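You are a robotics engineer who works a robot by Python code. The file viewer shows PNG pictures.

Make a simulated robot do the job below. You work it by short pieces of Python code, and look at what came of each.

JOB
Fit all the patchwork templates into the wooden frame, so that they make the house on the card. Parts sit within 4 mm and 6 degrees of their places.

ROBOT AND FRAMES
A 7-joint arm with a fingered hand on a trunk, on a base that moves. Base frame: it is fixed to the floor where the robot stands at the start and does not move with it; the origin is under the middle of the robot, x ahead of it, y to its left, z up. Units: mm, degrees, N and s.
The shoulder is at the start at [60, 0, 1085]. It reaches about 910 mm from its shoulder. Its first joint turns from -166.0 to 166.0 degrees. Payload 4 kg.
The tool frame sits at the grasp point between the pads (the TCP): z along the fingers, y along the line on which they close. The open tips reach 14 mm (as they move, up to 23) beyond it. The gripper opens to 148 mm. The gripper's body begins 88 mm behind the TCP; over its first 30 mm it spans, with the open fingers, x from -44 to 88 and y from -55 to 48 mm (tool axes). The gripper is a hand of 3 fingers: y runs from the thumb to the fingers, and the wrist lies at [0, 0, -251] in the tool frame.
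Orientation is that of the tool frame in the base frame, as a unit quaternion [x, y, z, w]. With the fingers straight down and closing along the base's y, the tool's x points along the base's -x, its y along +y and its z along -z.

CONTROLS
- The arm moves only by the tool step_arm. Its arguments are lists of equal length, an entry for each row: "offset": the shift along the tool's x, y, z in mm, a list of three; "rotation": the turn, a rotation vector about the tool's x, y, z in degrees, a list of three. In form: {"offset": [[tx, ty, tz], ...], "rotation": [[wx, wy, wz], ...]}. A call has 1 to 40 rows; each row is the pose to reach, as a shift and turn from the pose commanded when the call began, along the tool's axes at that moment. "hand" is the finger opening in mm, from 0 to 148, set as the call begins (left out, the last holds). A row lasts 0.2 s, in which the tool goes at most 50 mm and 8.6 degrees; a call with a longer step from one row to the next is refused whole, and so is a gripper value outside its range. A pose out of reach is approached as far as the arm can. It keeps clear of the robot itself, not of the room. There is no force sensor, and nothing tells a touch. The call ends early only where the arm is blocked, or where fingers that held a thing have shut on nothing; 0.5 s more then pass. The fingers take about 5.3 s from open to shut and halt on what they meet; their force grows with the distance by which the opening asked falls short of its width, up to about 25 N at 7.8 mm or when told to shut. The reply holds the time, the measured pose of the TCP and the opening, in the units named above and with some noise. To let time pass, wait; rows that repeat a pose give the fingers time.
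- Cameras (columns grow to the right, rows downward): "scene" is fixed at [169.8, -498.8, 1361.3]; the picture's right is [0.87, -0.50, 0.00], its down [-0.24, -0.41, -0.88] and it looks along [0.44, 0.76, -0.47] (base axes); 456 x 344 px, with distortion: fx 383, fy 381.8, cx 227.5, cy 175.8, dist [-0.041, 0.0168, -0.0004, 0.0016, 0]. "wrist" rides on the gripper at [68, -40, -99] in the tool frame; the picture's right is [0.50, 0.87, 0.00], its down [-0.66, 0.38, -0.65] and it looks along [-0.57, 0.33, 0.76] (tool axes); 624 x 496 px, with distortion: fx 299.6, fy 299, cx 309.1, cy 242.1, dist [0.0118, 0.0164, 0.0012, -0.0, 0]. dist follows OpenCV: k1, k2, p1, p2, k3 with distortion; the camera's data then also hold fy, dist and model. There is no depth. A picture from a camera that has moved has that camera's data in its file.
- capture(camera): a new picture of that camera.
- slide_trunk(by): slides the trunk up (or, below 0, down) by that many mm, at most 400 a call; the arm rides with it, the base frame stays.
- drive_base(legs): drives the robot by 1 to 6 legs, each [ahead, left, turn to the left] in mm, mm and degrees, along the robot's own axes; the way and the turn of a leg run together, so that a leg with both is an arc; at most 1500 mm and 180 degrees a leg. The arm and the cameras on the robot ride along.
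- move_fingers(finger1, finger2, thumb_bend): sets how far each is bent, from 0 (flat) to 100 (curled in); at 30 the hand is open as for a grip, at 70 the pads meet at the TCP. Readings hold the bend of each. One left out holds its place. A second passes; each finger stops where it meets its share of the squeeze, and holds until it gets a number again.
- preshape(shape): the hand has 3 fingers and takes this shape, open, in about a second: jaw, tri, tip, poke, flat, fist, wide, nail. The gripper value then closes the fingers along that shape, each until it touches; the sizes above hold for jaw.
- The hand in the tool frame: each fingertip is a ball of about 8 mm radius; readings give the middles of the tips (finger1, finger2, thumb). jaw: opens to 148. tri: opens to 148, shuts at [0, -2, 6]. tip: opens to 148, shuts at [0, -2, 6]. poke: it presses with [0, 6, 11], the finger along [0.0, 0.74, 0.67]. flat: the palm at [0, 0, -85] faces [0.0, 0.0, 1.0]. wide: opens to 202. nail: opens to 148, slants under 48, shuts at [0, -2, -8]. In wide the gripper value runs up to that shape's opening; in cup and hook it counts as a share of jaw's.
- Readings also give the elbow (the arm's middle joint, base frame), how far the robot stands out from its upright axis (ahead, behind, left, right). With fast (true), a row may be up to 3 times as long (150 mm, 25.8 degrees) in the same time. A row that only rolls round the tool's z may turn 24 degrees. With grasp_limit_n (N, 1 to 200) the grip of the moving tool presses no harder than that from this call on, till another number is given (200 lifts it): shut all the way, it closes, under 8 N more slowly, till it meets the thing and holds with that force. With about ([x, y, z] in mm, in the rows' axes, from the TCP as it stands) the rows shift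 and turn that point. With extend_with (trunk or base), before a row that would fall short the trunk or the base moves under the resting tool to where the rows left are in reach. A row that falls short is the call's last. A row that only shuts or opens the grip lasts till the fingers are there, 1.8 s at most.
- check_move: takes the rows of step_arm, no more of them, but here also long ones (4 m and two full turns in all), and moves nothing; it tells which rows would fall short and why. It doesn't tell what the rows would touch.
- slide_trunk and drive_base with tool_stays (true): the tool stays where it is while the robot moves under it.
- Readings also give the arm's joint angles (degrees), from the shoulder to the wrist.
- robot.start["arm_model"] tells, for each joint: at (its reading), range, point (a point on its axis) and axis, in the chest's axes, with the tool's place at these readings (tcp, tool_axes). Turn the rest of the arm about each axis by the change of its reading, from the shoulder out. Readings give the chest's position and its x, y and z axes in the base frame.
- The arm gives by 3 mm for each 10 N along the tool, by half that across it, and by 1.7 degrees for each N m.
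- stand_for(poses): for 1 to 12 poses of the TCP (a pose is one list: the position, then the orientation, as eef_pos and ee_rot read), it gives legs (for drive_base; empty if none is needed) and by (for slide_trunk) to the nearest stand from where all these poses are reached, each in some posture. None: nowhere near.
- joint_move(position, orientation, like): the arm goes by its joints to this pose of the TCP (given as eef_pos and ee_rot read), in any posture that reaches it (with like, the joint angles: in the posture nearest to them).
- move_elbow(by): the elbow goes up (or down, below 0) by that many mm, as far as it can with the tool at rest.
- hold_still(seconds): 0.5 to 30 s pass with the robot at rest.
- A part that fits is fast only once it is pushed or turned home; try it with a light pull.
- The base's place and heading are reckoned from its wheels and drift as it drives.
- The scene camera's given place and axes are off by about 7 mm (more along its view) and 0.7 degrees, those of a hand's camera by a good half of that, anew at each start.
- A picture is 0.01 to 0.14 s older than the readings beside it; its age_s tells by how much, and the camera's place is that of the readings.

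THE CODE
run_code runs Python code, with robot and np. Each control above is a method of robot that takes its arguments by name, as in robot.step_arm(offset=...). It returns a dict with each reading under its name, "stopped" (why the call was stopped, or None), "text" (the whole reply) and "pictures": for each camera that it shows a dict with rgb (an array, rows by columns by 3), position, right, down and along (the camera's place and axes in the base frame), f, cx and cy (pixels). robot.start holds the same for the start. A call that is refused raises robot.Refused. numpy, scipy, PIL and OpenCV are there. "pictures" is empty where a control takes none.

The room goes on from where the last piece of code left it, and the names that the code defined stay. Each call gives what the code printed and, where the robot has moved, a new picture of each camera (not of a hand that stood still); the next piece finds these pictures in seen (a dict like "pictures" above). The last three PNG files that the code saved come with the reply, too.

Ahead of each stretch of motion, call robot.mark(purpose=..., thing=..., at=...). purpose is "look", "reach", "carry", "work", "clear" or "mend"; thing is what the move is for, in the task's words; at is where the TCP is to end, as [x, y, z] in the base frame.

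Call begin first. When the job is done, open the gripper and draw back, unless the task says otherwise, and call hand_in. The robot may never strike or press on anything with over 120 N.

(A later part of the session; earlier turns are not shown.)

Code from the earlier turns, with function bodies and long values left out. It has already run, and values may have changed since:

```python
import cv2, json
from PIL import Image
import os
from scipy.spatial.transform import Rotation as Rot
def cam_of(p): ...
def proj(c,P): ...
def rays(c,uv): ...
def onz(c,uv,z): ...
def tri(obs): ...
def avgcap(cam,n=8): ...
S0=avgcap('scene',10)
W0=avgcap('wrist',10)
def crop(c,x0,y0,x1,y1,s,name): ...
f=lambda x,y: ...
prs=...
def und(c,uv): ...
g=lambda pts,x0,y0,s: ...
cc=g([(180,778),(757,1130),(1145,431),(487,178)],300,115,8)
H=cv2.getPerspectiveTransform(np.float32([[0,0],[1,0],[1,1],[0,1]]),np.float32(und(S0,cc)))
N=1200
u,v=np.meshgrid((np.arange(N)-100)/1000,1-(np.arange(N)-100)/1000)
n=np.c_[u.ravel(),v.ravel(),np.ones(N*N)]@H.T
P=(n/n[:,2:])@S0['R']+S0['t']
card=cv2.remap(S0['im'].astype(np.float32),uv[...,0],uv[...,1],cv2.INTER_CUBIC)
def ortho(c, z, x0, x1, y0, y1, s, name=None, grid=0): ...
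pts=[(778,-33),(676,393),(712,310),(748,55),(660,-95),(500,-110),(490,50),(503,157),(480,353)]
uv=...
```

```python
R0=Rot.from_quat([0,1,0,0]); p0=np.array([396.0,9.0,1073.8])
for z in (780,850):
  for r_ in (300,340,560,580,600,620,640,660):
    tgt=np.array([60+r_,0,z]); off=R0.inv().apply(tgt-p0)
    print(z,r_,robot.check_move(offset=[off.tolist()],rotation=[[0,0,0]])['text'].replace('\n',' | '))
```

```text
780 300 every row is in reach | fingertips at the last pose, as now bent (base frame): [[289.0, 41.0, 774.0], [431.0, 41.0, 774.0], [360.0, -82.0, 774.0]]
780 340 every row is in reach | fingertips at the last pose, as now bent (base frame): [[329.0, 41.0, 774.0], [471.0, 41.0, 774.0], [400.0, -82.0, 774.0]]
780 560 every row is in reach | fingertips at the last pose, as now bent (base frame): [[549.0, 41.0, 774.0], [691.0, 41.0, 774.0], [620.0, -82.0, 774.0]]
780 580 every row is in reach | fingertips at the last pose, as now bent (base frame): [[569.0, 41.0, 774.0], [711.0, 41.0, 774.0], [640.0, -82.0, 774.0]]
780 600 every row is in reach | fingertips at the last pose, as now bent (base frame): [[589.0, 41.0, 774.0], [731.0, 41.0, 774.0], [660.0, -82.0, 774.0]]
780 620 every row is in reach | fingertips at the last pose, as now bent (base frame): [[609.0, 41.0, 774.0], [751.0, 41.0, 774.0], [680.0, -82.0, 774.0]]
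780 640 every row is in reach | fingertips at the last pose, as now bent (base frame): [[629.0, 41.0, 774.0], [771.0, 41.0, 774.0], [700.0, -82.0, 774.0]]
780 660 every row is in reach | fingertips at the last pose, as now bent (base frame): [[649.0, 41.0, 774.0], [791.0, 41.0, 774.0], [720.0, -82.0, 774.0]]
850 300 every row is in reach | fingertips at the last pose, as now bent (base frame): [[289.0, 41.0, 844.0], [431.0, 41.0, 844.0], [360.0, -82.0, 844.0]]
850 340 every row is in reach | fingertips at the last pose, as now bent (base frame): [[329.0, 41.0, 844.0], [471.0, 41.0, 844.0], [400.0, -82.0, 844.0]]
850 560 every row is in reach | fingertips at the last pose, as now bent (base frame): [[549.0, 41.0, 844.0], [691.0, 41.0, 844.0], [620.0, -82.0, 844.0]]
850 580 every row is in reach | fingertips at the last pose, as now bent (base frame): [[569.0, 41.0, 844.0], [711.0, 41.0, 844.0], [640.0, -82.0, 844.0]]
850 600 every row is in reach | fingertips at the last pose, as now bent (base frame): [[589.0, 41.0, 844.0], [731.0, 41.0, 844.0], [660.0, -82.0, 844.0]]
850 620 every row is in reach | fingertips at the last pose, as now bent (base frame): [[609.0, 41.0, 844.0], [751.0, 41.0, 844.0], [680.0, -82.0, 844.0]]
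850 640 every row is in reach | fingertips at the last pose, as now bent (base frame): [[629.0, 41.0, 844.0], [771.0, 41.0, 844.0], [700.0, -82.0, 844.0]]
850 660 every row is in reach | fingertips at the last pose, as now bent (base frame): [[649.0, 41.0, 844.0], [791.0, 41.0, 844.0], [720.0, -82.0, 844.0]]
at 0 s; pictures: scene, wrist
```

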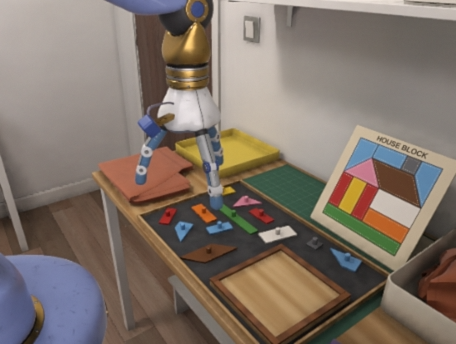

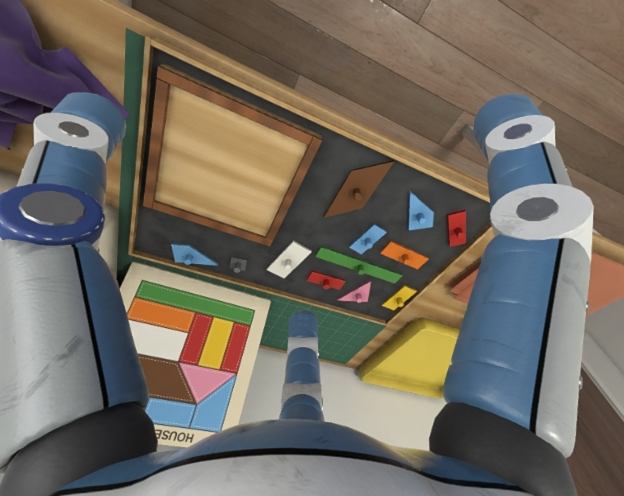

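```python
robot.mark(purpose="reach",thing="patchwork templates",at=[516,99,1073])
r=robot.drive_base(legs=[[120,90,0]]); print(r['text'])
last=r
W1=avgcap('wrist',12); S1=avgcap('scene',4)
print(W1['rs'][0]); print([p['position'] for p in W1['ps']]); print(S1['t'])
ortho(W1,762,400,820,-180,440,2.5,'b.png')
```

```text
time_s: 1.7
eef_pos: [514.3, 100.1, 1073.3]
ee_rot: [0.0, 1.0, 0.0, 0.0]
width: 148.0
shape: jaw
bend: [30.0, 30.0, 30.0]
fingertips: [[70.7, 41.0, 6.1], [-71.5, 40.9, 6.0], [0.6, -81.5, 5.7]]
joint angles: [-7.6, -1.9, -6.0, 115.8, -0.2, 66.0, -88.2]
elbow: [207.1, 90.9, 1423.5]
trunk travel left (down, up): [-520.0, 70.0]
robot x, y, heading: [118.0, 93.3, 0.1]
stands out: [479.0, 344.0, 341.0, 327.0]
chest position: [118.8, 90.4, 1084.9]
chest axes: [[1.0, -0.0013, -0.0003], [0.0013, 1.0, -0.0002], [0.0003, 0.0002, 1.0]]
{'stopped': None, 'text': 'taken', 'taken': ''}
[array([ 446.9,   60.5, 1173.2]), array([ 446.9,   60.5, 1173.2]), array([ 446.9,   60.5, 1173.2]), array([ 446.9,   60.5, 1173.2]), array([ 446.9,   60.5, 1173.2]), array([ 446.9,   60.5, 1173.2]), array([ 446.9,   60.5, 1173.2]), array([ 446.9,   60.5, 1173.2]), array([ 446.9,   60.5, 1173.2]), array([ 446.9,   60.5, 1173.2]), array([ 446.9,   60.5, 1173.2]), array([ 446.9,   60.5, 1173.2])]
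[ 169.8 -498.8 1361.3]
at 2 s; pictures: scene, wrist, b.png
```

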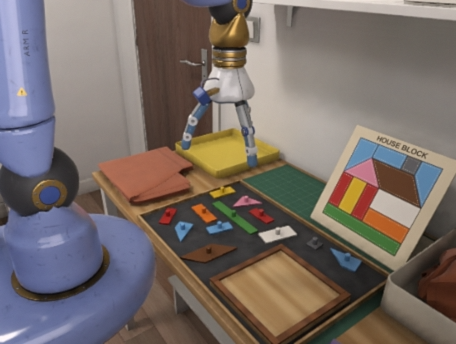

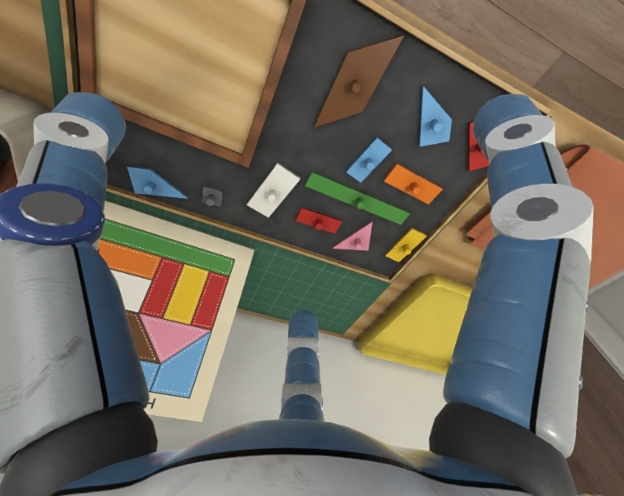

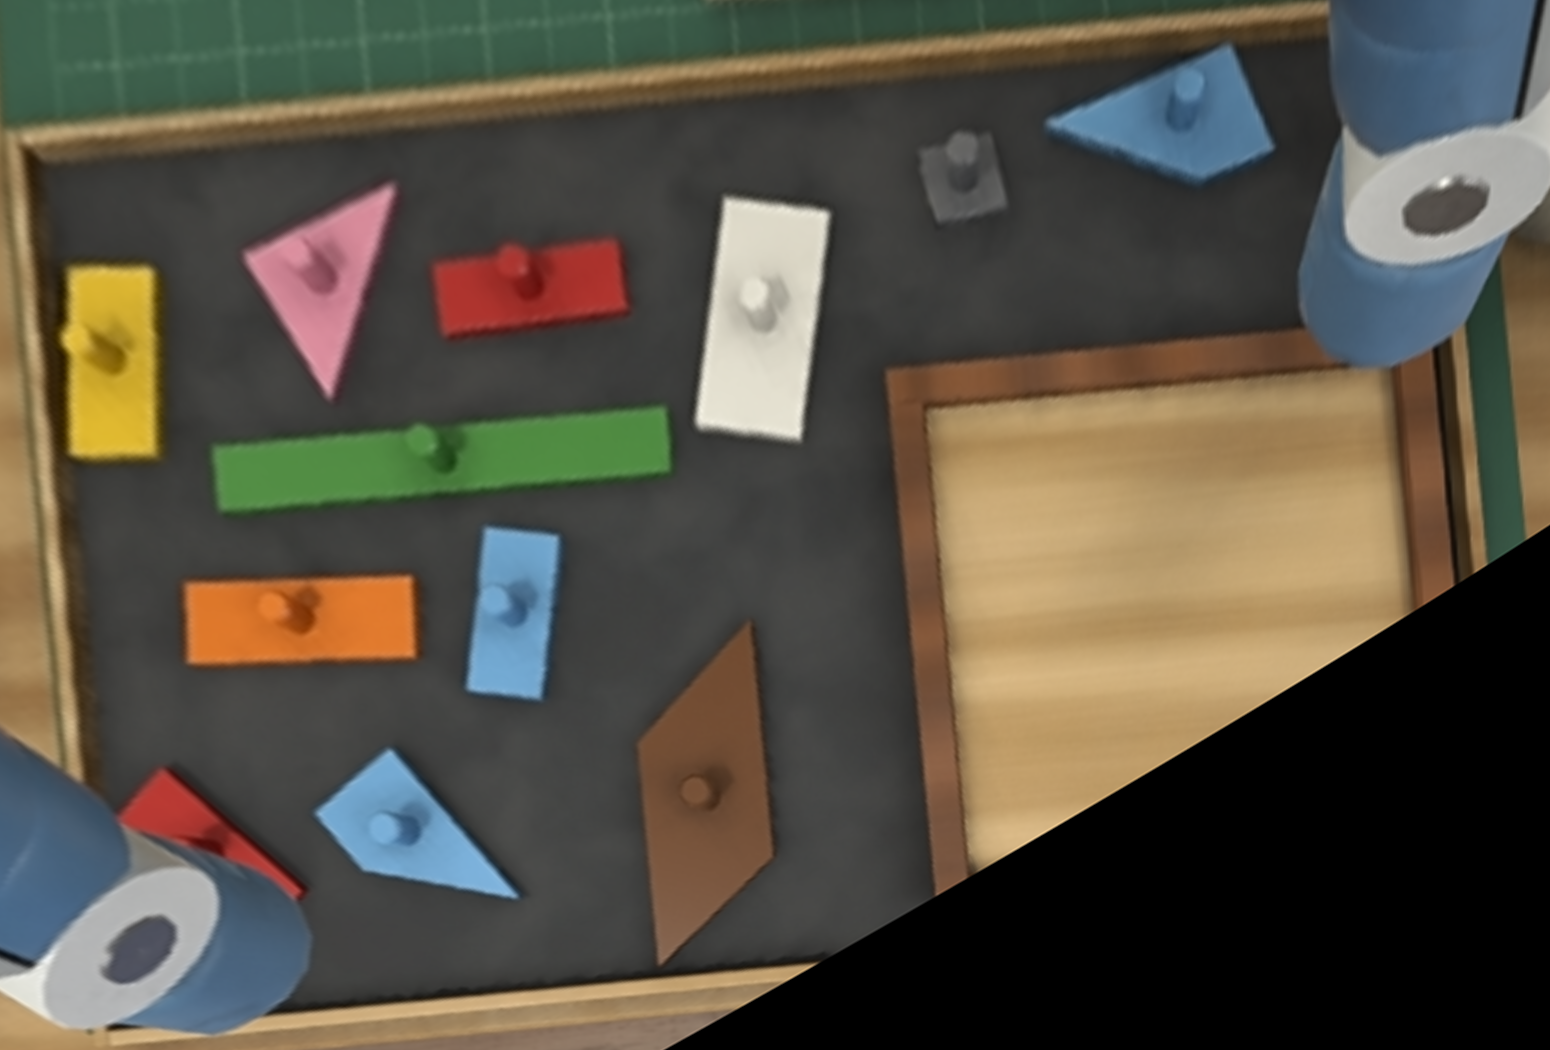

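```python
from scipy.interpolate import PchipInterpolator
CMD=dict(p=np.array([514.7,100.2,1073.8]),psi=0.07)
LOG=[]
def Rt(psi): return Rot.from_euler('z',psi,degrees=True)*R0
def send(P,PS,hand=None,**kw):
    global last
    Ri=Rt(CMD['psi']).inv()
    off=[Ri.apply(np.array(p)-CMD['p']).tolist() for p in P]
    rot=[[0,0,-(float(s)-CMD['psi'])] for s in PS]
    a=dict(offset=off,rotation=rot,**kw)
    if hand is not None: a['hand']=hand
    r=robot.step_arm(**a)
    if r['stopped']: print('STOPPED',r['text'])
    CMD['p']=np.array(P[-1],float);CMD['psi']=float(PS[-1])
    last=r
    e=(Rot.from_quat(r['ee_rot'])*Rt(CMD['psi']).inv()).as_rotvec(degrees=True)
    LOG.append(dict(p=CMD['p'].copy(),psi=CMD['psi'],r={k:v for k,v in r.items() if k!='pictures'}))
    print('t',r['time_s'],'cmd',CMD['p'].round(1),round(CMD['psi'],1),'err',(np.array(r['eef_pos'])-CMD['p']).round(1),e.round(2),'w',r['width'],'tips',r['fingertips'],'j',r['joint angles'])
    if r['stopped']: raise RuntimeError('stopped')
    return r
def line(p,psi=None,hand=None,v=40,w=7.5,nmin=1,**kw):
    p=np.array(p,float); psi=CMD['psi'] if psi is None else psi
    d=np.linalg.norm(p-CMD['p']); a=abs(psi-CMD['psi'])
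    n=nmin
    while True:
        s=ease(n)
        m=np.diff(np.r_[0,s]).max()
        if m*d<=v and m*a<=w: break
        n+=1
    return send([CMD['p']+(p-CMD['p'])*k for k in s],[CMD['psi']+(psi-CMD['psi'])*k for k in s],hand,**kw)
def ease(n):
    i=np.arange(n); wv=np.minimum(np.minimum(i+1,n-i),3.)
    return np.cumsum(wv)/wv.sum()
VIEWS={}
def view(name,n=10):
    c=avgcap('wrist',n); c.pop('raw'); c['cmd']=(CMD['p'].copy(),CMD['psi']); c['r']={k:v for k,v in last.items() if k!='pictures'}; c['name']=name
    VIEWS[name]=c; return c
W1['cmd']=(CMD['p'].copy(),CMD['psi']); W1['r']=last; W1['name']='W1'; VIEWS['W1']=W1
robot.mark(purpose="reach",thing="green template",at=[637,263,785])
r=line([590,200,915],-16,hand=90)
print(r['text'], r['pictures'].keys())
V=view('g1')
crop(V,0,0,624,496,2,'a.png')
ortho(V,762,400,820,-180,440,2.5,'b.png')
```

```text
t 3.6 cmd [590. 200. 915.] -16.0 err [-0.9  0.6  0.9] [0.05 0.34 0.37] w 90.5 tips [[45.7, 26.1, 5.7], [-45.7, 25.3, 5.7], [-0.5, -53.4, 6.0]] j [-16.1, 25.1, -1.6, 111.1, 1.2, 44.0, -60.5]
time_s: 3.6
eef_pos: [589.1, 200.6, 915.9]
ee_rot: [0.136, 0.991, 0.0, -0.003]
width: 90.5
shape: jaw
bend: [46.0, 46.0, 46.0]
fingertips: [[45.7, 26.1, 5.7], [-45.7, 25.3, 5.7], [-0.5, -53.4, 6.0]]
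joint angles: [-16.1, 25.1, -1.6, 111.1, 1.2, 44.0, -60.5]
elbow: [347.1, 137.5, 1374.3]
joints allow a turn about the tool's z of: [280.0, -160.0]
trunk travel left (down, up): [-520.0, 70.0]
robot x, y, heading: [117.6, 93.0, 0.1]
stands out: [550.0, 344.0, 341.0, 327.0]
chest position: [118.3, 90.1, 1084.9]
chest axes: [[1.0, -0.0012, -0.0001], [0.0012, 1.0, -0.0002], [0.0001, 0.0002, 1.0]] dict_keys([])
at 4 s; pictures: scene, wrist, a.png, b.png
```

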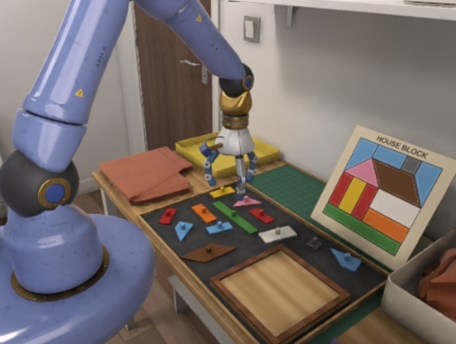

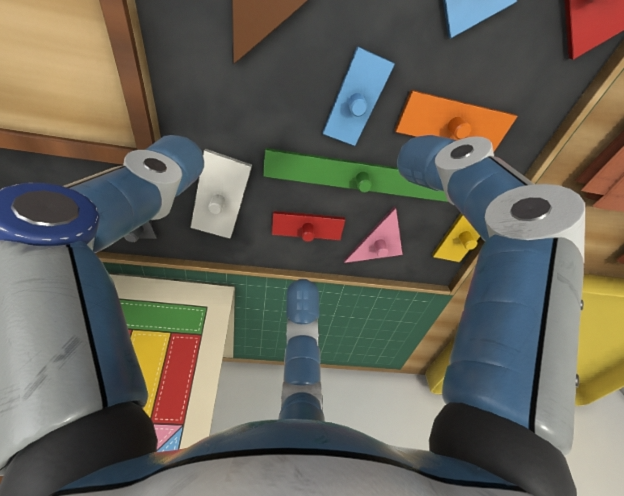

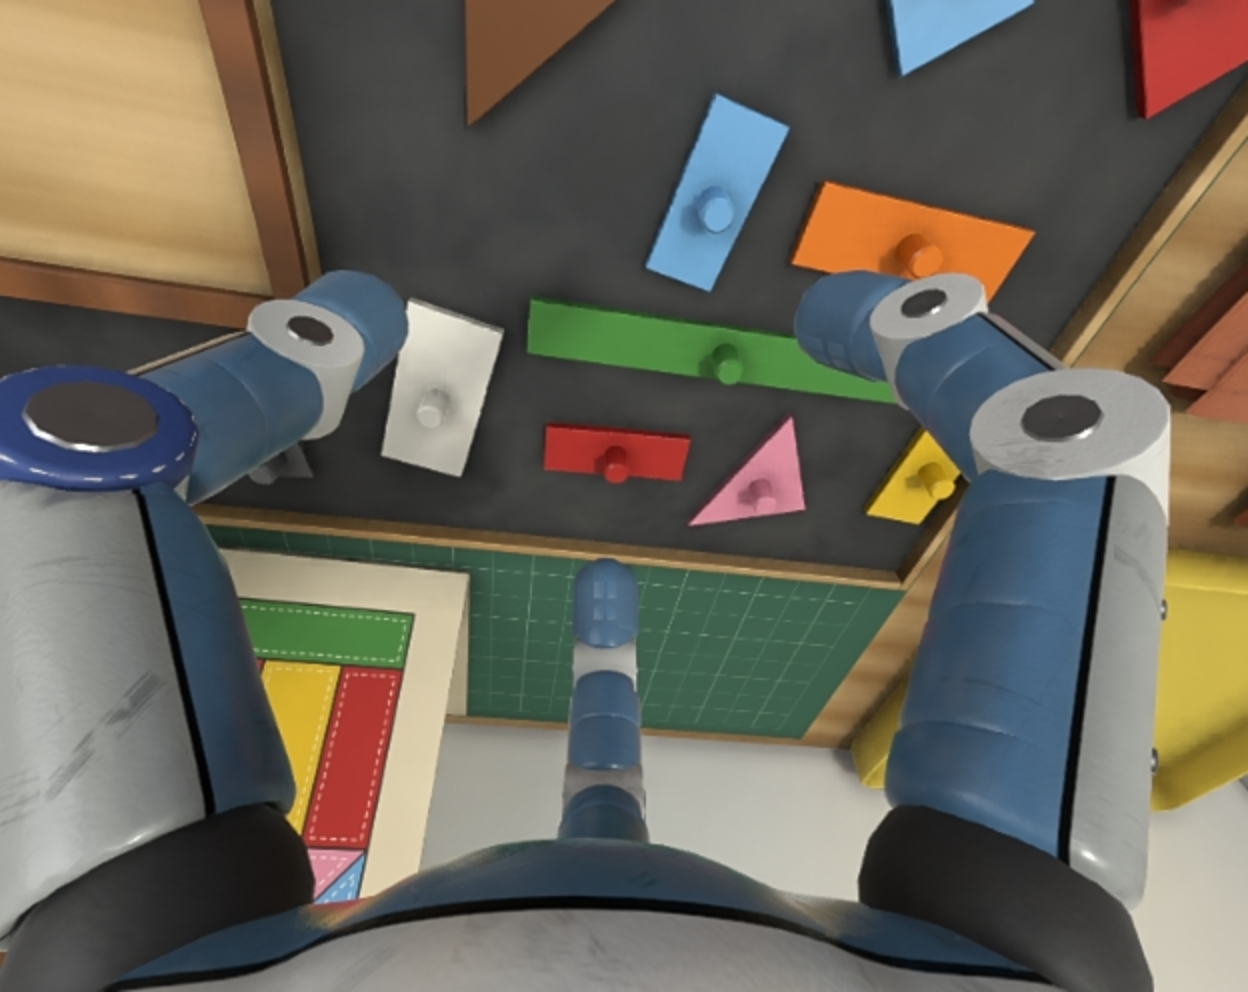

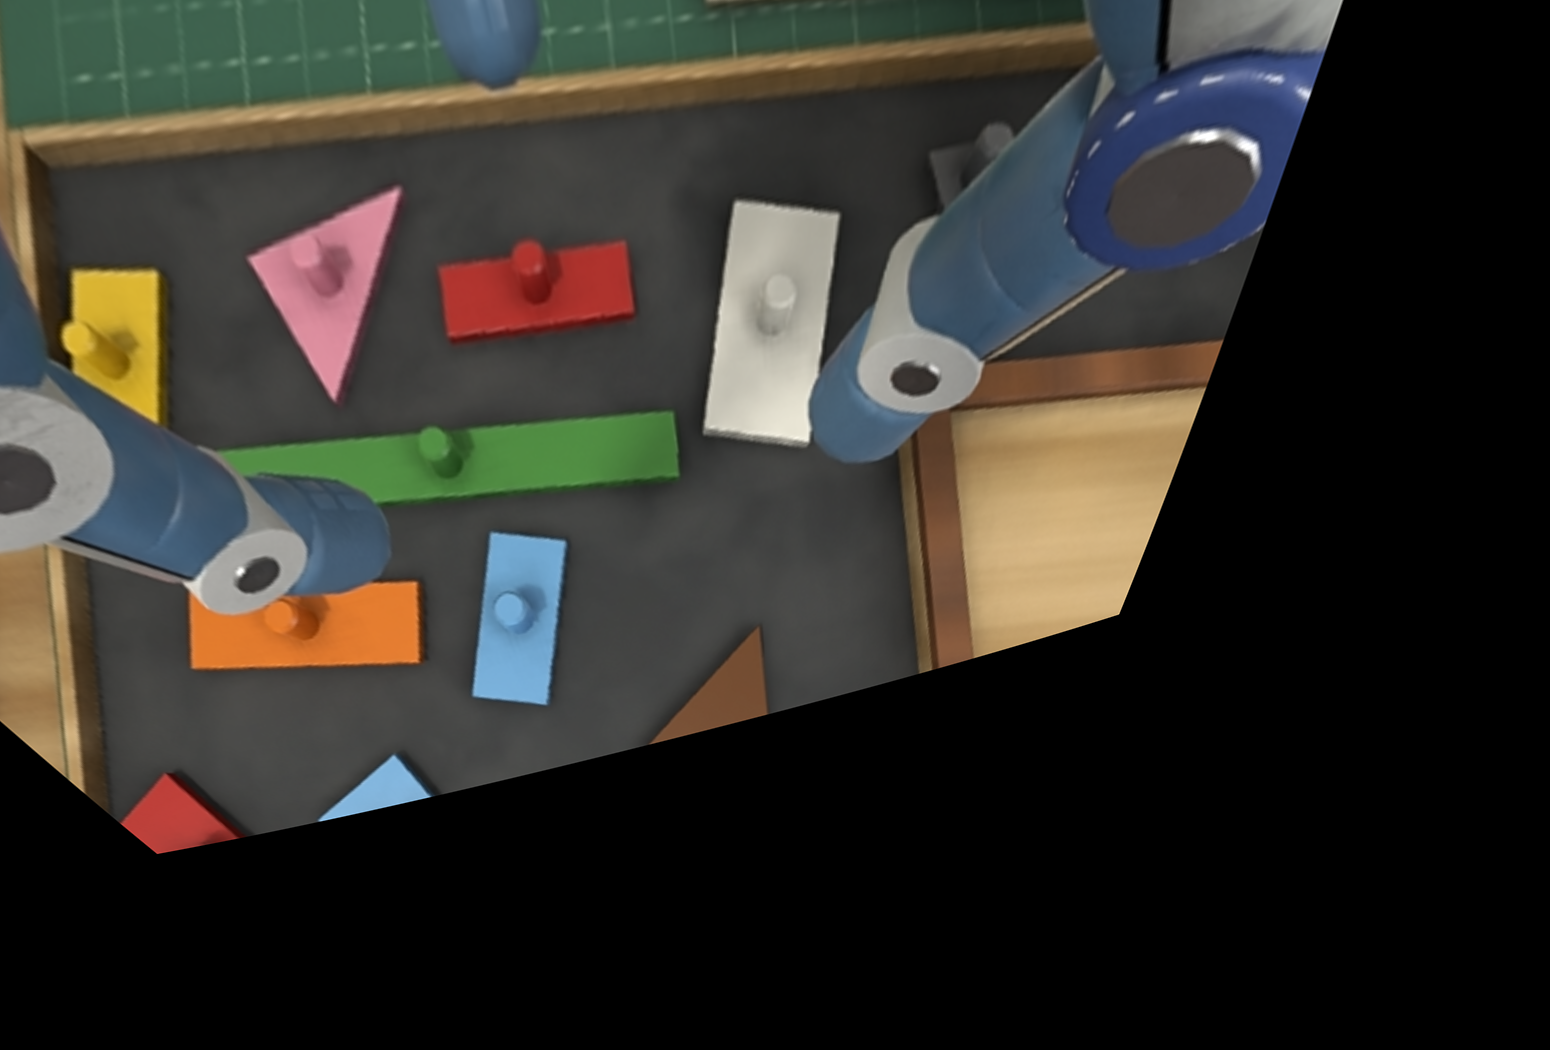

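```python
AM=robot.start['arm_model']
def FK(q):
    R=np.eye(3);t=np.zeros(3)
    for a,p,q0,qq in zip(AM['axis'],AM['point'],AM['at'],q):
        a=np.array(a)/np.linalg.norm(a);p=np.array(p)
        Rj=Rot.from_rotvec(a*np.radians(qq-q0)).as_matrix()
        t=t+R@(p-Rj@p);R=R@Rj
    return R@np.array(AM['tcp'])+t, R@np.array(AM['tool_axes']).T
def FKr(r):
    p,R=FK(r['joint angles']);C=np.array(r['chest axes']).T
    return C@p+r['chest position'],C@R
RC=np.array([[0.5,0.8660254,0],[0,0,0],[0,0,0]])
p,R=FKr(last);print(p,(Rot.from_matrix(R)*Rt(-16).inv()).as_rotvec(degrees=True))
for c,r in ((W0,robot.start),(W1,W1['r']),(V,V['r'])):
    p,R=FKr(r); print('cam in FK tool',R.T@(c['t']-p),(c['R']@R).round(4).tolist())
    p,R=np.array(r['eef_pos']),Rot.from_quat(r['ee_rot']).as_matrix(); print('cam in read tool',R.T@(c['t']-p),(c['R']@R).round(4).tolist())
print([p['position'].tolist() for p in V['ps']],[p['age_s'] for p in V['ps']])
print({k:v for k,v in seen['wrist'].items() if k!='rgb'})
print(os.listdir('pics'))
crop(V,180,130,420,280,6,'a.png'); crop(V,60,0,220,180,6,'b.png'); crop(V,420,0,624,160,6,'c.png')
```

```text
[589.50329693 198.54069666 915.61787789] [0.09100109 0.21632195 0.21582628]
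cam in FK tool [ 68.72841906 -39.68450686 -98.78212494] [[0.5007, 0.8656, -0.0008], [-0.6567, 0.3793, -0.6518], [-0.5639, 0.3269, 0.7584]]
cam in read tool [ 69.57786092 -38.86092214 -99.1       ] [[0.4972, 0.8677, -0.0001], [-0.6572, 0.3765, -0.653], [-0.5665, 0.3247, 0.7574]]
cam in FK tool [ 67.81943605 -38.16486693 -99.07580352] [[0.5012, 0.8653, -0.0024], [-0.6557, 0.378, -0.6535], [-0.5646, 0.3291, 0.7569]]
cam in read tool [ 67.4 -39.6 -99.9] [[0.4983, 0.867, -0.0018], [-0.6561, 0.3757, -0.6545], [-0.5668, 0.3273, 0.7561]]
cam in FK tool [ 67.52697492 -39.33446924 -99.62781626] [[0.497, 0.8677, -0.0011], [-0.6573, 0.3757, -0.6533], [-0.5665, 0.3254, 0.7571]]
cam in read tool [ 66.8755965  -41.15659044 -99.17081051] [[0.4947, 0.8691, -0.0013], [-0.6571, 0.373, -0.655], [-0.5688, 0.3249, 0.7556]]
[[514.2, 178.9, 1015.5], [514.2, 178.9, 1015.5], [514.2, 178.9, 1015.5], [514.2, 178.9, 1015.5], [514.2, 178.9, 1015.5], [514.2, 178.9, 1015.5], [514.2, 178.9, 1015.5], [514.2, 178.9, 1015.5], [514.2, 178.9, 1015.5], [514.2, 178.9, 1015.5]] [0.042, 0.042, 0.042, 0.042, 0.042, 0.042, 0.042, 0.042, 0.042, 0.042]
{'position': array([ 514.2,  178.9, 1015.5]), 'right': array([-0.2422,  0.9702,  0.0035]), 'down': array([0.7372, 0.1817, 0.6508]), 'along': array([ 0.6308,  0.1603, -0.7592]), 'f': 299.6, 'cx': 309.1, 'cy': 242.1, 'fy': 299.0, 'dist': array([ 0.0118,  0.0164,  0.0012, -0.    ,  0.    ]), 'model': 'radial', 'age_s': 0.042}
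['001_scene.png', '054_scene.json', '057_scene.png', '069_wrist.json', '063_wrist.json', '016_wrist.json', '053_wrist.png', '040_wrist.png', '049_wrist.json', '050_wrist.json', '060_wrist.png', '052_wrist.json', '009_scene.png', '020_wrist.png', '023_scene.png', '067_wrist.png', '000_scene.png', '044_wrist.json', '052_wrist.png', '010_scene.png', '069_wrist.png', '011_scene.png', '006_scene.png', '066_wrist.png', '009_scene.json', '002_scene.png', '042_wrist.png', '056_scene.png', '046_wrist.json', '007_scene.png', '043_wrist.json', '064_wrist.png', '011_scene.json', '021_wrist.json', '000_wrist.json', '048_wrist.json', '000_scene.json', '053_wrist.json', '018_wrist.json', '001_wrist.json', '065_wrist.png', '054_scene.png', '014_wrist.json', '005_scene.png', '040_wrist.json', '001_wrist.png', '051_wrist.json', '045_wrist.png', '013_wrist.png', '048_wrist.png', '061_wrist.png', '017_wrist.json', '063_wrist.png', '005_scene.json', '003_scene.json', '066_wrist.json', '003_scene.png', '000_wrist.png', '044_wrist.png', '019_wrist.png', '040_scene.json', '064_wrist.json', '023_wrist.json', '070_scene.json', '045_wrist.json', '023_scene.json', '070_scene.png', '023_wrist.png', '006_scene.json', '014_wrist.png', '065_wrist.json', '012_wrist.json', '058_wrist.png', '020_wrist.json', '012_wrist.png', '058_scene.json', '055_scene.png', '007_scene.json', '058_scene.png', '051_wrist.png', '015_wrist.json', '068_wrist.png', '008_scene.png', '021_wrist.png', '019_wrist.json', '049_wrist.png', '043_wrist.png', '050_wrist.png', '060_wrist.json', '042_wrist.json', '047_wrist.png', '017_wrist.png', '004_scene.json', '070_wrist.json', '015_wrist.png', '047_wrist.json', '010_scene.json', '016_wrist.png', '002_scene.json', '057_scene.json', '004_scene.png', '040_scene.png', '018_wrist.png', '055_scene.json',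 '056_scene.json', '008_scene.json', '068_wrist.json', '062_wrist.png', '058_wrist.json', '046_wrist.png', '062_wrist.json', '001_scene.json', '013_wrist.json', '061_wrist.json', '067_wrist.json', '070_wrist.png']
at 4 s; pictures: a.png, b.png, c.png
```

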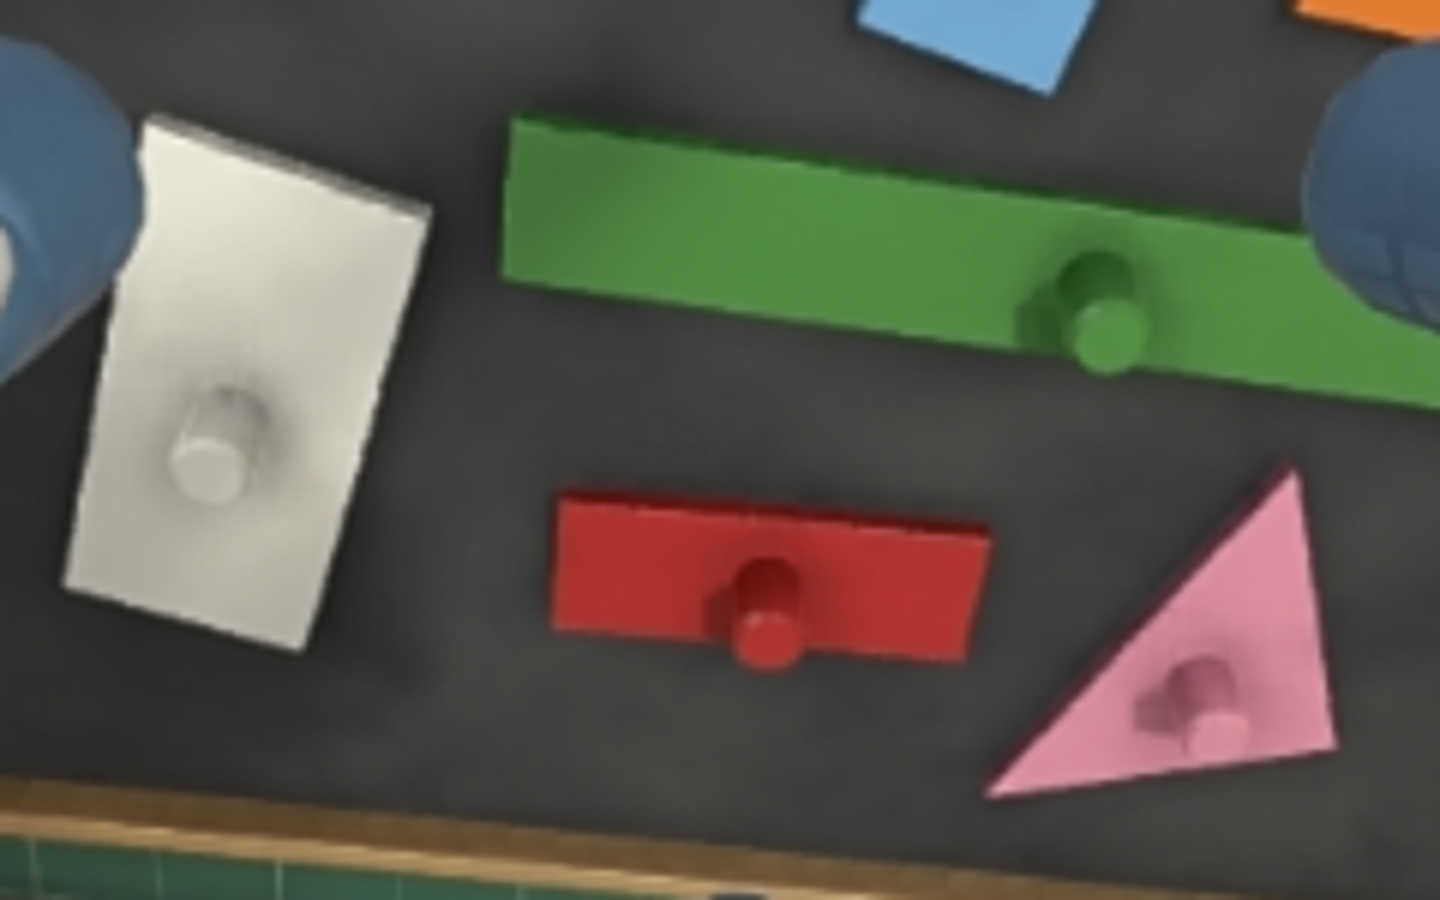

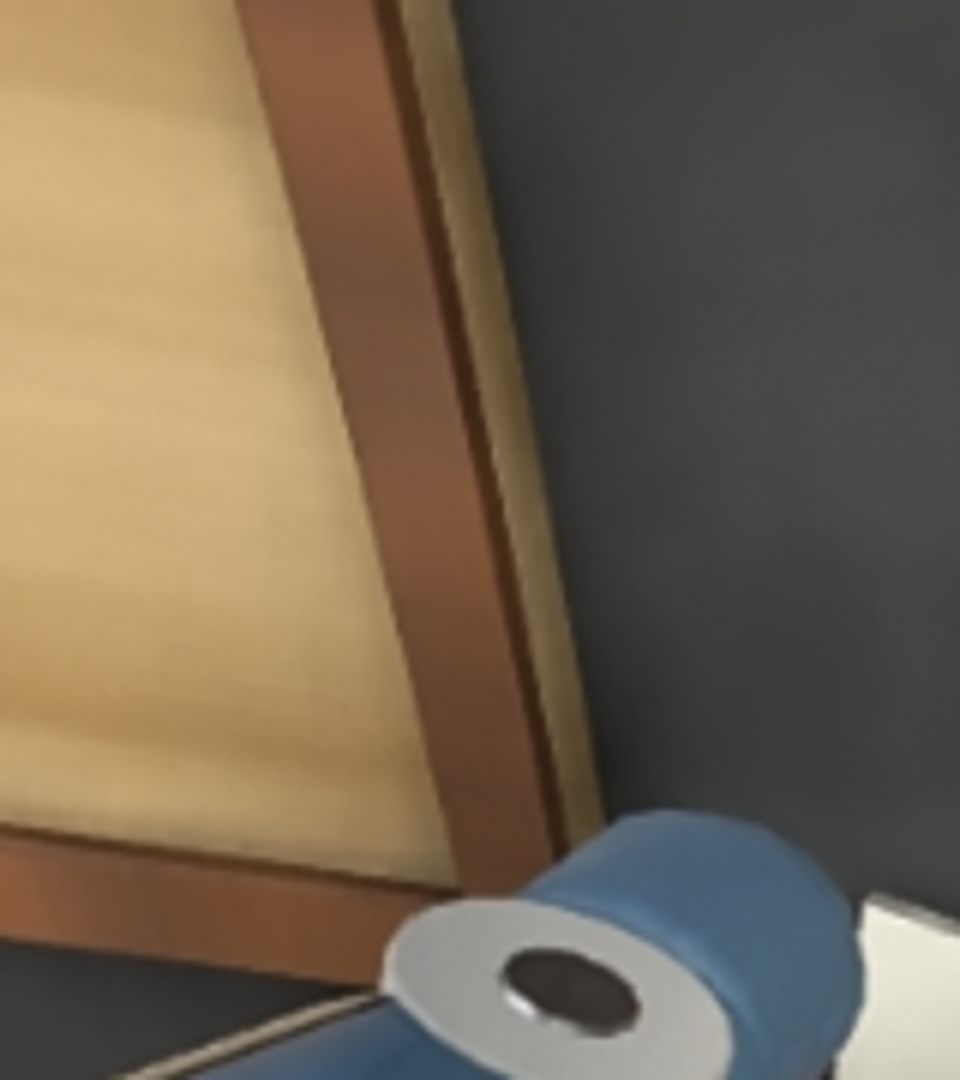

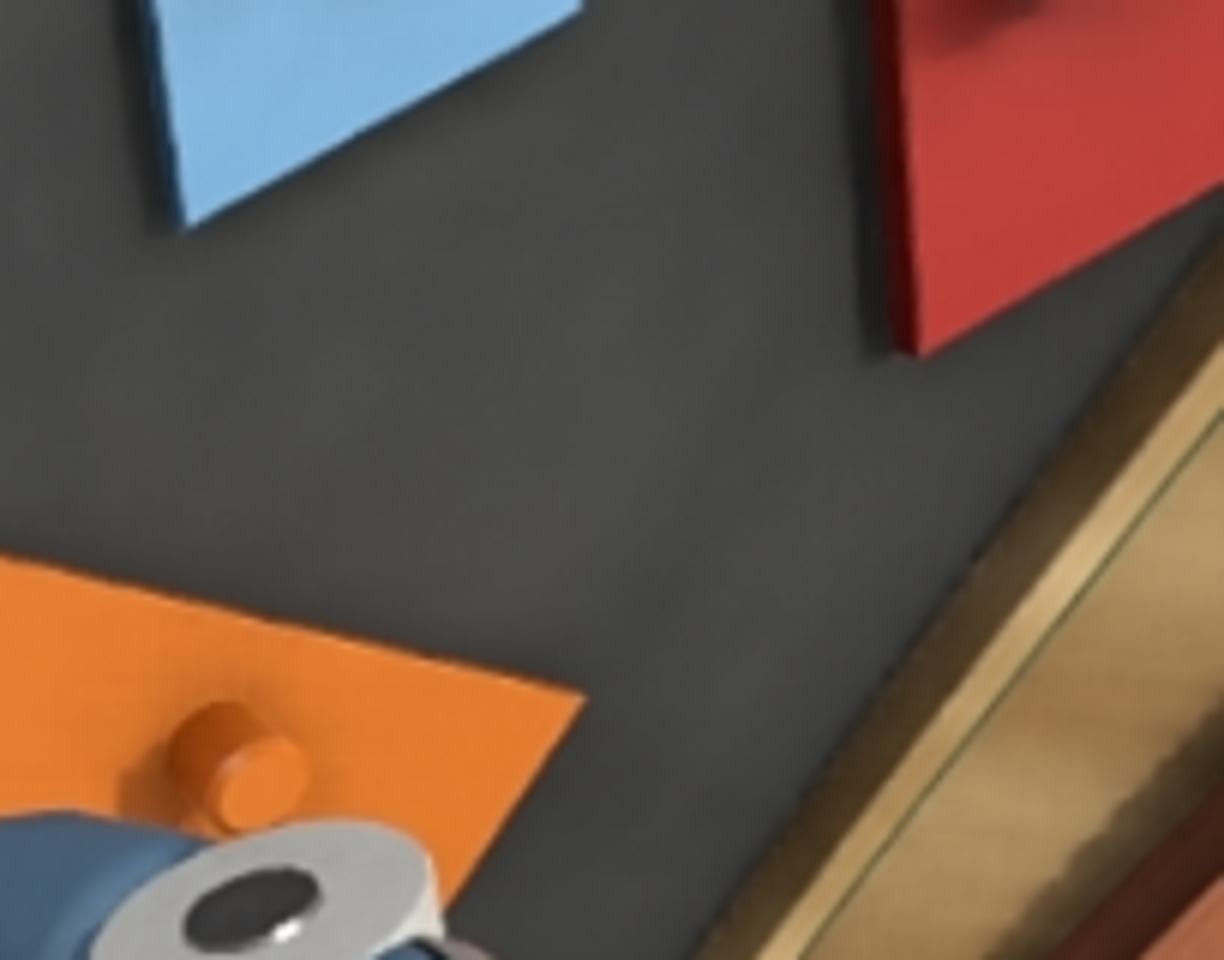

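```python
src=r'''
from scipy.ndimage import map_coordinates, gaussian_filter1d
import scipy.sparse as sp
NAMES=['green','redL','yellow','redR','orange','white','pink','brown','blueL','blueM','grey','blueR']
def layout(L):
    S,a,b,c,r,o,c0,c1,g,ins=L
    D=dict(green=[(0,0),(1,0),(1,a),(0,a)],redL=[(0,a),(r,a),(r,b),(0,b)],yellow=[(r,a),(g-r,a),(g-r,b),(r,b)],redR=[(g-r,a),(g,a),(g,b),(g-r,b)],
      orange=[(g,a),(1,a),(1,o),(g,o)],white=[(g,o),(1,o),(1,b),(g,b)],pink=[(0,b),(g,b),(g/2,c)],brown=[(g,b),(1,b),(c1,c),(g/2,c)],
      blueL=[(0,b),(g/2,c),(g/2,1),(0,1)],blueM=[(g/2,c),(c0,c),(c0,1),(g/2,1)],grey=[(c0,c),(c1,c),(c1,1),(c0,1)],blueR=[(c1,c),(1,b),(1,1),(c1,1)])
    return {k:(np.array(v)-.5)*S for k,v in D.items()}
def centroid(P):
    Q=np.roll(P,-1,0);cr=P[:,0]*Q[:,1]-P[:,1]*Q[:,0]
    return ((P+Q)*cr[:,None]).sum(0)/(3*cr.sum())
def inset(P,d):
    E=np.roll(P,-1,0)-P;E=E/np.linalg.norm(E,axis=1)[:,None];N=np.c_[-E[:,1],E[:,0]];M=np.roll(N,1,0)
    return P+d*(N+M)/(1+(N*M).sum(1))[:,None]
_sc={}
def shape(L,n):
    k=(L.tobytes(),n)
    if k not in _sc:
        if len(_sc)>5000:_sc.clear()
        P=layout(L)[n];c=centroid(P);_sc[k]=(inset(P,L[9])-c,c)
    return _sc[k]
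def R2(th):  # local (u,v) -> base (x,y)
    t=np.radians(th-90);return np.array([[np.cos(t),-np.sin(t)],[np.sin(t),np.cos(t)]])
def R3(th):
    R=np.eye(3);R[:2,:2]=R2(th);return R
def rv(d): return cv2.Rodrigues(np.radians(np.array(d,float)))[0]
SQ=np.array([(-1,-1),(1,-1),(1,1),(-1,1)])*.5
def poly(X,o):
    if o=='fin': P=SQ[::-1]*X['F'][3];q=X['F'];z=X['Z'][0]+X['Z'][1]
    elif o=='fout': P=SQ*(X['F'][3]+2*X['F'][4]);q=X['F'];z=X['Z'][0]+X['Z'][1]
    elif o=='finb': P=SQ[::-1]*X['F'][3];q=X['F'];z=X['Z'][0]+X['Z'][1]-X['Z'][2]
    else:
        k,n=o.split(':')[:2];P=shape(X['L'],n)[0];q=X[o]
        if k=='h': return np.c_[P,np.zeros(len(P))]@(rv([q[4],q[5],0])@R3(q[2])).T+[q[0],q[1],q[3]]
        z=X['Z'][0] if k=='s' else X['Z'][0]+X['Z'][3]
    return np.c_[P@R2(q[2]).T+q[:2],np.full(len(P),z)]
TC=np.array([68.4,-39.5,-99.2]); _a=np.radians(40.8)
RC=np.array([[.5,.8660254,0],[-.8660254*np.cos(_a),.5*np.cos(_a),-np.sin(_a)],[-.8660254*np.sin(_a),.5*np.sin(_a),np.cos(_a)]])
def toolpose(X,n):
    v=VIEWS[n];d=X['v:'+n]
    if 'Rc' not in v: v['Rc']=Rt(v['cmd'][1]).as_matrix()
    return v['cmd'][0]+d[:3],rv(d[3:])@v['Rc']
def camX(X,n):
    p,R=toolpose(X,n);v=VIEWS[n]
    return dict(t=p+R@(TC+X['HE'][:3]),R=rv(X['HE'][3:])@RC@R.T,K=v['K'],d=v['d'],im=v['im'])
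def knob_hull(X,o,c):
    P=poly(X,o);q=X[o];a=np.linspace(0,2*np.pi,16,endpoint=False)
    pts=np.array([[q[0]+8.5*np.cos(t),q[1]+8.5*np.sin(t),P[:,2].mean()+h] for t in a for h in (0,KH+1)])
    if (((pts-c['t'])@c['R'][2])<20).any(): return None
    return cv2.convexHull(np.clip(proj(c,pts),-3000,3000).astype(np.int32))
KH=19
def measure(X,n,win,objs=None):
    v=VIEWS[n];c=camX(X,n);im=v['im']
    if 'ycc' not in v:
        Y=im@[.299,.587,.114];v['ycc']=[Y,(im[...,2]-Y)*.35,(im[...,0]-Y)*.45]
    m=v['mask'].copy()
    for o in v['objs']:
        if ':' in o:
            h=knob_hull(X,o,c)
            if h is not None: cv2.fillPoly(m,[h],1)
    m2=m.copy()
    for o in v['objs']:
        if o.startswith('h:'):
            P=poly(X,o);h=cv2.convexHull(proj(c,np.r_[P,P-[0,0,5]]).astype(np.int32));cv2.fillPoly(m2,[h],1);cv2.polylines(m2,[h],True,1,7)
    out={}
    for o in (objs or v['objs']):
        P=poly(X,o);rows=[];mm=m if o.startswith('h:') else m2
        for i in range(len(P)):
            if (o,i) in v.get('skip',()): continue
            A,B=P[i],P[(i+1)%len(P)];Ln=np.linalg.norm(B-A)
            t=np.linspace(0,1,400);Q=A+t[:,None]*(B-A);Xc=(Q-c['t'])@c['R'].T
            ok=(Xc[:,2]>20)&(np.abs(Xc[:,0])<1.1*Xc[:,2])&(np.abs(Xc[:,1])<.9*Xc[:,2])
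            if ok.sum()<3: continue
            t=t[ok];uv=proj(c,Q[ok]);s=np.r_[0,np.cumsum(np.linalg.norm(np.diff(uv,axis=0),axis=1))]
            if s[-1]<10: continue
            t=np.interp(np.arange(4,s[-1]-3.9,max(3,s[-1]/40)),s,t);Q=A+t[:,None]*(B-A);uv=proj(c,Q)
            e=(B-A)/Ln;n3=np.array([e[1],-e[0],0])
            T=proj(c,Q+e*.1)-uv;T/=np.linalg.norm(T,axis=1)[:,None];N=np.c_[-T[:,1],T[:,0]]
            N*=np.sign(((proj(c,Q+n3*.1)-uv)*N).sum(1))[:,None]
            side=((proj(c,Q-[0,0,4])-uv)*N).sum(1)
            ok=(uv[:,0]>5)&(uv[:,0]<618)&(uv[:,1]>5)&(uv[:,1]<490)
            for k in (-3,0,3):
                w_=np.round(uv+N*k).astype(int);ok&=mm[np.clip(w_[:,1],0,495),np.clip(w_[:,0],0,623)]==0
            if o=='finb': ok&=side>2.0
            elif o=='fin' or o[0] in 'ph': ok&=(side<0.1)|(side>2.5)
            elif o=='fout': ok&=(side<0.1)|(side>2.5)
            if not ok.any(): continue
            t,uv,T,N,side=t[ok],uv[ok],T[ok],N[ok],side[ok]
            ss=np.arange(-win-2,win+2.01,.25)
            G=uv[:,None,None,:]+N[:,None,None,:]*ss[None,:,None,None]+T[:,None,None,:]*np.array([-1.5,-.75,0,.75,1.5])[None,None,:,None]
            pr=np.stack([map_coordinates(ch,[G[...,1],G[...,0]],order=1,mode='nearest').mean(2) for ch in v['ycc']],-1)
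            gr=gaussian_filter1d(pr,2,axis=1,order=1)*4
            for j in range(len(t)):
                gy=gr[j,:,0]
                if o=='finb': sc=gy
                elif side[j]>.1 or o[0]=='s' or o=='fout': sc=-gy
                elif o=='fin' and not v.get('filled'): sc=gy
                else: sc=np.linalg.norm(gr[j],axis=1)
                k=8+np.argmax((sc*np.exp(-ss**2/(2*(1.2*win)**2)))[8:-8])
                while 8<=k<len(ss)-8 and max(sc[k-1],sc[k+1])>sc[k]: k+=1 if sc[k+1]>sc[k-1] else -1
                if k<8 or k>=len(ss)-8 or sc[k]<5: continue
                dn=sc[k-1]-2*sc[k]+sc[k+1]
                d=ss[k]+(.25*.5*(sc[k-1]-sc[k+1])/dn if dn<0 else 0)
                wt=min(1,sc[k]/15)*(0.5 if 0.1<side[j]<2 else 1)
                rows.append([i,t[j],*(uv[j]+N[j]*d),*N[j],wt,-np.tanh(gy[k]/25)])
        if rows: out[o]=np.array(rows)
    if objs is None: v['obs']=out
    else:
        for o in objs: v.setdefault('obs',{}).pop(o,None)
        v['obs'].update(out)
def eres(X,n,o,c=None):
    ob=VIEWS[n]['obs'][o];c=c or camX(X,n);P=poly(X,o);i=ob[:,0].astype(int)
    Q=P[i]+ob[:,1:2]*(P[(i+1)%len(P)]-P[i])
    return ((ob[:,2:4]-proj(c,Q))*ob[:,4:6]).sum(1)-X['B'][0]*ob[:,7]
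def rdiff(Ra,Rb): return np.degrees(cv2.Rodrigues(Ra@Rb.T)[0].ravel()) if False else np.degrees((lambda M:np.array([M[2,1]-M[1,2],M[0,2]-M[2,0],M[1,0]-M[0,1]])/2)(Ra@Rb.T))
def pres(X,n):
    v=VIEWS[n];p,R=toolpose(X,n);r=v['r'];k=v.get('loose',1)
    if 'Rr' not in v: v['Rr']=Rot.from_quat(r['ee_rot']).as_matrix()
    s=np.array([.65*k,.65*k,.65]);sa=np.array([.15,.15,.15*min(k,2)])
    return np.r_[(p-r['eef_pos'])/s,rdiff(R,v['Rr'])/sa,(p+R@TC-v['t'])/s,rdiff(R@RC.T,v['R'].T)/sa]
def solve(X,views,free=None,it=4):
    keys=[k for k in X if (free is None or k in free) and (not k.startswith('v:') or k[2:] in views)]
    ix={};N=0
    for k in keys: ix[k]=np.arange(N,N+len(X[k]));N+=len(X[k])
    for _ in range(it):
        Hs=np.zeros((N,N));g=np.zeros(N)
        def add(fn,ks,wf):
            ks=[k for k in ks if k in ix]
            if not ks: return
            r=fn(None);w=wf(r);J=[]
            for k in ks:
                for j in range(len(X[k])):
                    o=X[k][j];X[k][j]=o+1e-4;J.append((fn(k)-r)/1e-4);X[k][j]=o
            J=np.array(J).T*w[:,None];I=np.concatenate([ix[k] for k in ks])
            Hs[np.ix_(I,I)]+=J.T@J;g[I]+=J.T@(r*w)
        for n in views:
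            add(lambda k:pres(X,n),['v:'+n],lambda r:np.ones(len(r)))
            c=camX(X,n)
            for o,ob in VIEWS[n]['obs'].items():
                add(lambda k:eres(X,n,o,None if k in('HE','v:'+n) else c),['v:'+n,'HE','Z','B']+(['L',o] if ':' in o else ['F']),lambda r:ob[:,6]/.5/np.sqrt(1+(r/ROB[0])**2))
        for fn,ks in EXTRA: add(lambda k:fn(X),ks,lambda r:np.ones(len(r)))
        for k in keys:
            m,s=PRI[k];w=1/np.array(s,float)**2*np.ones(len(X[k]));Hs[ix[k],ix[k]]+=w;g[ix[k]]+=w*(X[k]-m)
        d=-np.linalg.solve(Hs,g)
        for k in keys: X[k]=X[k]+d[ix[k]]
    C=np.sqrt(np.diag(np.linalg.inv(Hs)))
    return {k:C[ix[k]] for k in keys}
def setp(k,m,s): X[k]=np.array(m,float);PRI[k]=(np.array(m,float),s)
def fit(views,wins,free=None,meas=None,it=3):
    for w in wins:
        ROB[0]=max(.35,w/4)
        for n in (views if meas is None else meas): measure(X,n,w)
        sd=solve(X,views,free,it)
    return sd
def overlay(n,name,box=(0,0,624,496),s=2,pts=True,extra=()):
    v=VIEWS[n];c=camX(X,n);x0,y0,x1,y1=box
    im=cv2.resize(np.clip(v['im'][y0:y1,x0:x1],0,255).astype(np.uint8),None,fx=s,fy=s,interpolation=cv2.INTER_CUBIC)
    tf=lambda uv:np.round(((uv-[x0,y0]+.5)*s-.5)*16).astype(np.int32)
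    for P,col in [(poly(X,o),(0,255,255)) for o in v['objs']]+[(P,(255,0,255)) for P in extra]:
        for i in range(len(P)):
            Q=P[i]+np.linspace(0,1,40)[:,None]*(P[(i+1)%len(P)]-P[i]);Xc=(Q-c['t'])@c['R'].T
            Q=Q[(Xc[:,2]>20)&(np.abs(Xc[:,:2]).max(1)<1.3*Xc[:,2])]
            if len(Q)>1: cv2.polylines(im,[tf(proj(c,Q))],False,col,1,cv2.LINE_AA,4)
    if pts:
        for o,ob in v['obs'].items():
            for p,r in zip(tf(ob[:,2:4]),eres(X,n,o)): cv2.circle(im,tuple(int(a) for a in p),24,(255,0,0) if abs(r)>.6 else (255,255,255),-1,cv2.LINE_AA,4)
    Image.fromarray(im).save(name)
def stats(n): print(n,X['v:'+n].round(2),{o:(len(ob),round(float(np.median(np.abs(eres(X,n,o)))),2)) for o,ob in VIEWS[n]['obs'].items()})
def mk(polys):
    m=np.zeros((496,624),np.uint8)
    for p in polys: cv2.fillPoly(m,[np.array(p,np.int32)],1)
    return m
'''
exec(src)
np.set_printoptions(suppress=True,linewidth=200)
X={};PRI={};ROB=[1];EXTRA=[]
setp('L',[181,.14,.557,.83,.153,.32,.612,.777,.5,.6],[10,.002,.002,.002,.002,.002,.002,.002,.002,2])
setp('HE',[0]*6,[2.5,2.5,2.5,.3,.3,.3]); setp('Z',[763,14,4,14],[10,5,2,5]); setp('B',[0.1],[.3])
o2w=lambda c_,r_:(820-r_/2.5,440-c_/2.5)
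init=dict(green=(445,457,5),redL=(217,852,49),yellow=(118,361,1),redR=(533,284,-82.4),orange=(304,617,1.6),white=(764,316,83),pink=(328,277,74),brown=(708,790,-84.5),blueL=(1177,114,-66.4),blueM=(516,610,84),grey=(962,175,12),blueR=(406,826,41))
for n,(a,b,t) in init.items(): setp('s:'+n,[*o2w(a,b),t],[20,20,20])
fc=np.array(o2w(1176,599)); fc=W0['t'][:2]+(fc-W0['t'][:2])*(1173-777)/(1173-762)
setp('F',[*fc,5.6,182,15],[20,20,10,10,3])
MOPEN=mk([[(0,180),(20,178),(32,115),(62,88),(105,88),(130,120),(110,190),(108,240),(152,400),(160,445),(278,418),(286,308),(320,308),(326,418),(428,435),(442,385),(470,235),(488,225),(470,120),(495,90),(535,90),(560,125),(575,180),(598,200),(580,496),(0,496)]])
M90=mk([[(0,180),(60,180),(122,150),(150,140),(170,130),(200,140),(208,170),(170,215),(100,255),(150,400),(160,445),(278,418),(284,276),(322,276),(326,418),(428,435),(442,385),(462,250),(475,240),(440,195),(395,180),(395,140),(420,130),(490,135),(540,182),(590,195),(580,496),(0,496)]])
W0['cmd']=(np.array([395.9,9.1,1074.]),0.);W0['r']=robot.start;W0['loose']=5;VIEWS['W0']=W0
STATE={n:'s:'+n for n in NAMES}
def reg(n,mask):
    v=VIEWS[n];v['mask']=mask;v['objs']=['fin','finb','fout']+list(STATE.values());setp('v:'+n,[0]*6,[3,3,3,1,1,1])
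    v['obs']={}; solve(X,[n],['v:'+n],2)
reg('W0',MOPEN);reg('W1',MOPEN);reg('g1',M90)
import time;t0=time.time()
fit(['W0'],[4,3],free=[k for k in X if k[:2]=='s:' or k=='F'])
fit(['W1','g1'],[6,4,3],free=['v:W1','v:g1'])
sd=fit(list(VIEWS),[3,2,1.5,1.5]);print(time.time()-t0)
for k in X: print(k,X[k].round(3),sd[k].round(3))
for n in VIEWS: stats(n)
overlay('W0','a.png',(120,30,500,340),4);overlay('g1','b.png',(0,0,624,300),3)
```

```text
2.793776750564575
L [178.941   0.143   0.556   0.832   0.156   0.322   0.612   0.778   0.499   0.457] [0.866 0.001 0.001 0.001 0.001 0.001 0.001 0.001 0.001 0.105]
HE [-0.855  0.635  0.32  -0.013 -0.268 -0.104] [1.967 2.009 2.426 0.098 0.159 0.191]
Z [768.363  11.494   6.268  14.   ] [2.646 0.381 0.292 5.   ]
B [0.264] [0.07]
s:green [631.249 261.638   5.212] [2.056 2.138 0.254]
s:redL [475.55  353.431  48.782] [2.336 2.42  0.417]
s:yellow [669.05  391.876   0.226] [2.353 2.426 0.617]
s:redR [698.817 227.589 -82.085] [2.014 2.077 0.389]
s:orange [567.889 317.69    1.956] [2.185 2.26  0.32 ]
s:white [686.811 136.141  82.787] [1.91  1.956 0.303]
s:pink [701.462 308.841  73.049] [2.161 2.23  0.375]
s:brown [499.332 157.957 -84.479] [2.013 2.067 0.269]
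s:blueL [765.354 -27.35  -66.925] [2.027 1.918 0.644]
s:blueM [570.889 233.867  83.745] [2.041 2.092 0.324]
s:grey [741.425  57.827  13.601] [1.997 1.947 2.997]
s:blueR [485.052 275.858  41.061] [2.177 2.24  0.324]
F [567.532 -26.7     5.679 180.142  13.55 ] [1.925 1.91  0.235 0.585 0.106]
v:W0 [-1.969  0.092 -0.42   0.087  0.016  0.013] [0.84  0.83  0.357 0.07  0.074 0.078]
v:W1 [ 0.091 -0.154 -0.338  0.029  0.062 -0.061] [0.407 0.405 0.338 0.069 0.075 0.071]
v:g1 [-0.215 -0.43   0.955  0.105  0.299  0.193] [0.424 0.424 0.417 0.078 0.076 0.073]
W1 [ 0.09 -0.15 -0.34  0.03  0.06 -0.06] {'fin': (38, 0.25), 'finb': (8, 0.16), 'fout': (88, 0.09), 's:green': (63, 0.06), 's:redL': (12, 0.21), 's:yellow': (22, 0.11), 's:redR': (22, 0.13), 's:orange': (36, 0.04), 's:white': (42, 0.05), 's:pink': (27, 0.04), 's:brown': (84, 0.09), 's:blueL': (37, 0.1), 's:blueM': (30, 0.05), 's:grey': (7, 0.11), 's:blueR': (43, 0.09)}
g1 [-0.21 -0.43  0.95  0.11  0.3   0.19] {'fin': (29, 0.18), 'finb': (27, 0.06), 'fout': (38, 0.29), 's:green': (65, 0.11), 's:redL': (33, 0.1), 's:yellow': (20, 0.02), 's:redR': (47, 0.14), 's:orange': (58, 0.06), 's:white': (61, 0.05), 's:pink': (47, 0.08), 's:brown': (47, 0.06), 's:blueM': (71, 0.07), 's:grey': (6, 0.08), 's:blueR': (31, 0.06)}
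W0 [-1.97  0.09 -0.42  0.09  0.02  0.01] {'fin': (38, 0.06), 'fout': (113, 0.05), 's:green': (47, 0.06), 's:redL': (17, 0.05), 's:yellow': (14, 0.03), 's:redR': (13, 0.09), 's:orange': (24, 0.06), 's:white': (27, 0.06), 's:pink': (18, 0.08), 's:brown': (56, 0.08), 's:blueL': (26, 0.13), 's:blueM': (17, 0.06), 's:grey': (1, 0.11), 's:blueR': (25, 0.14)}
at 4 s; pictures: a.png, b.png
```

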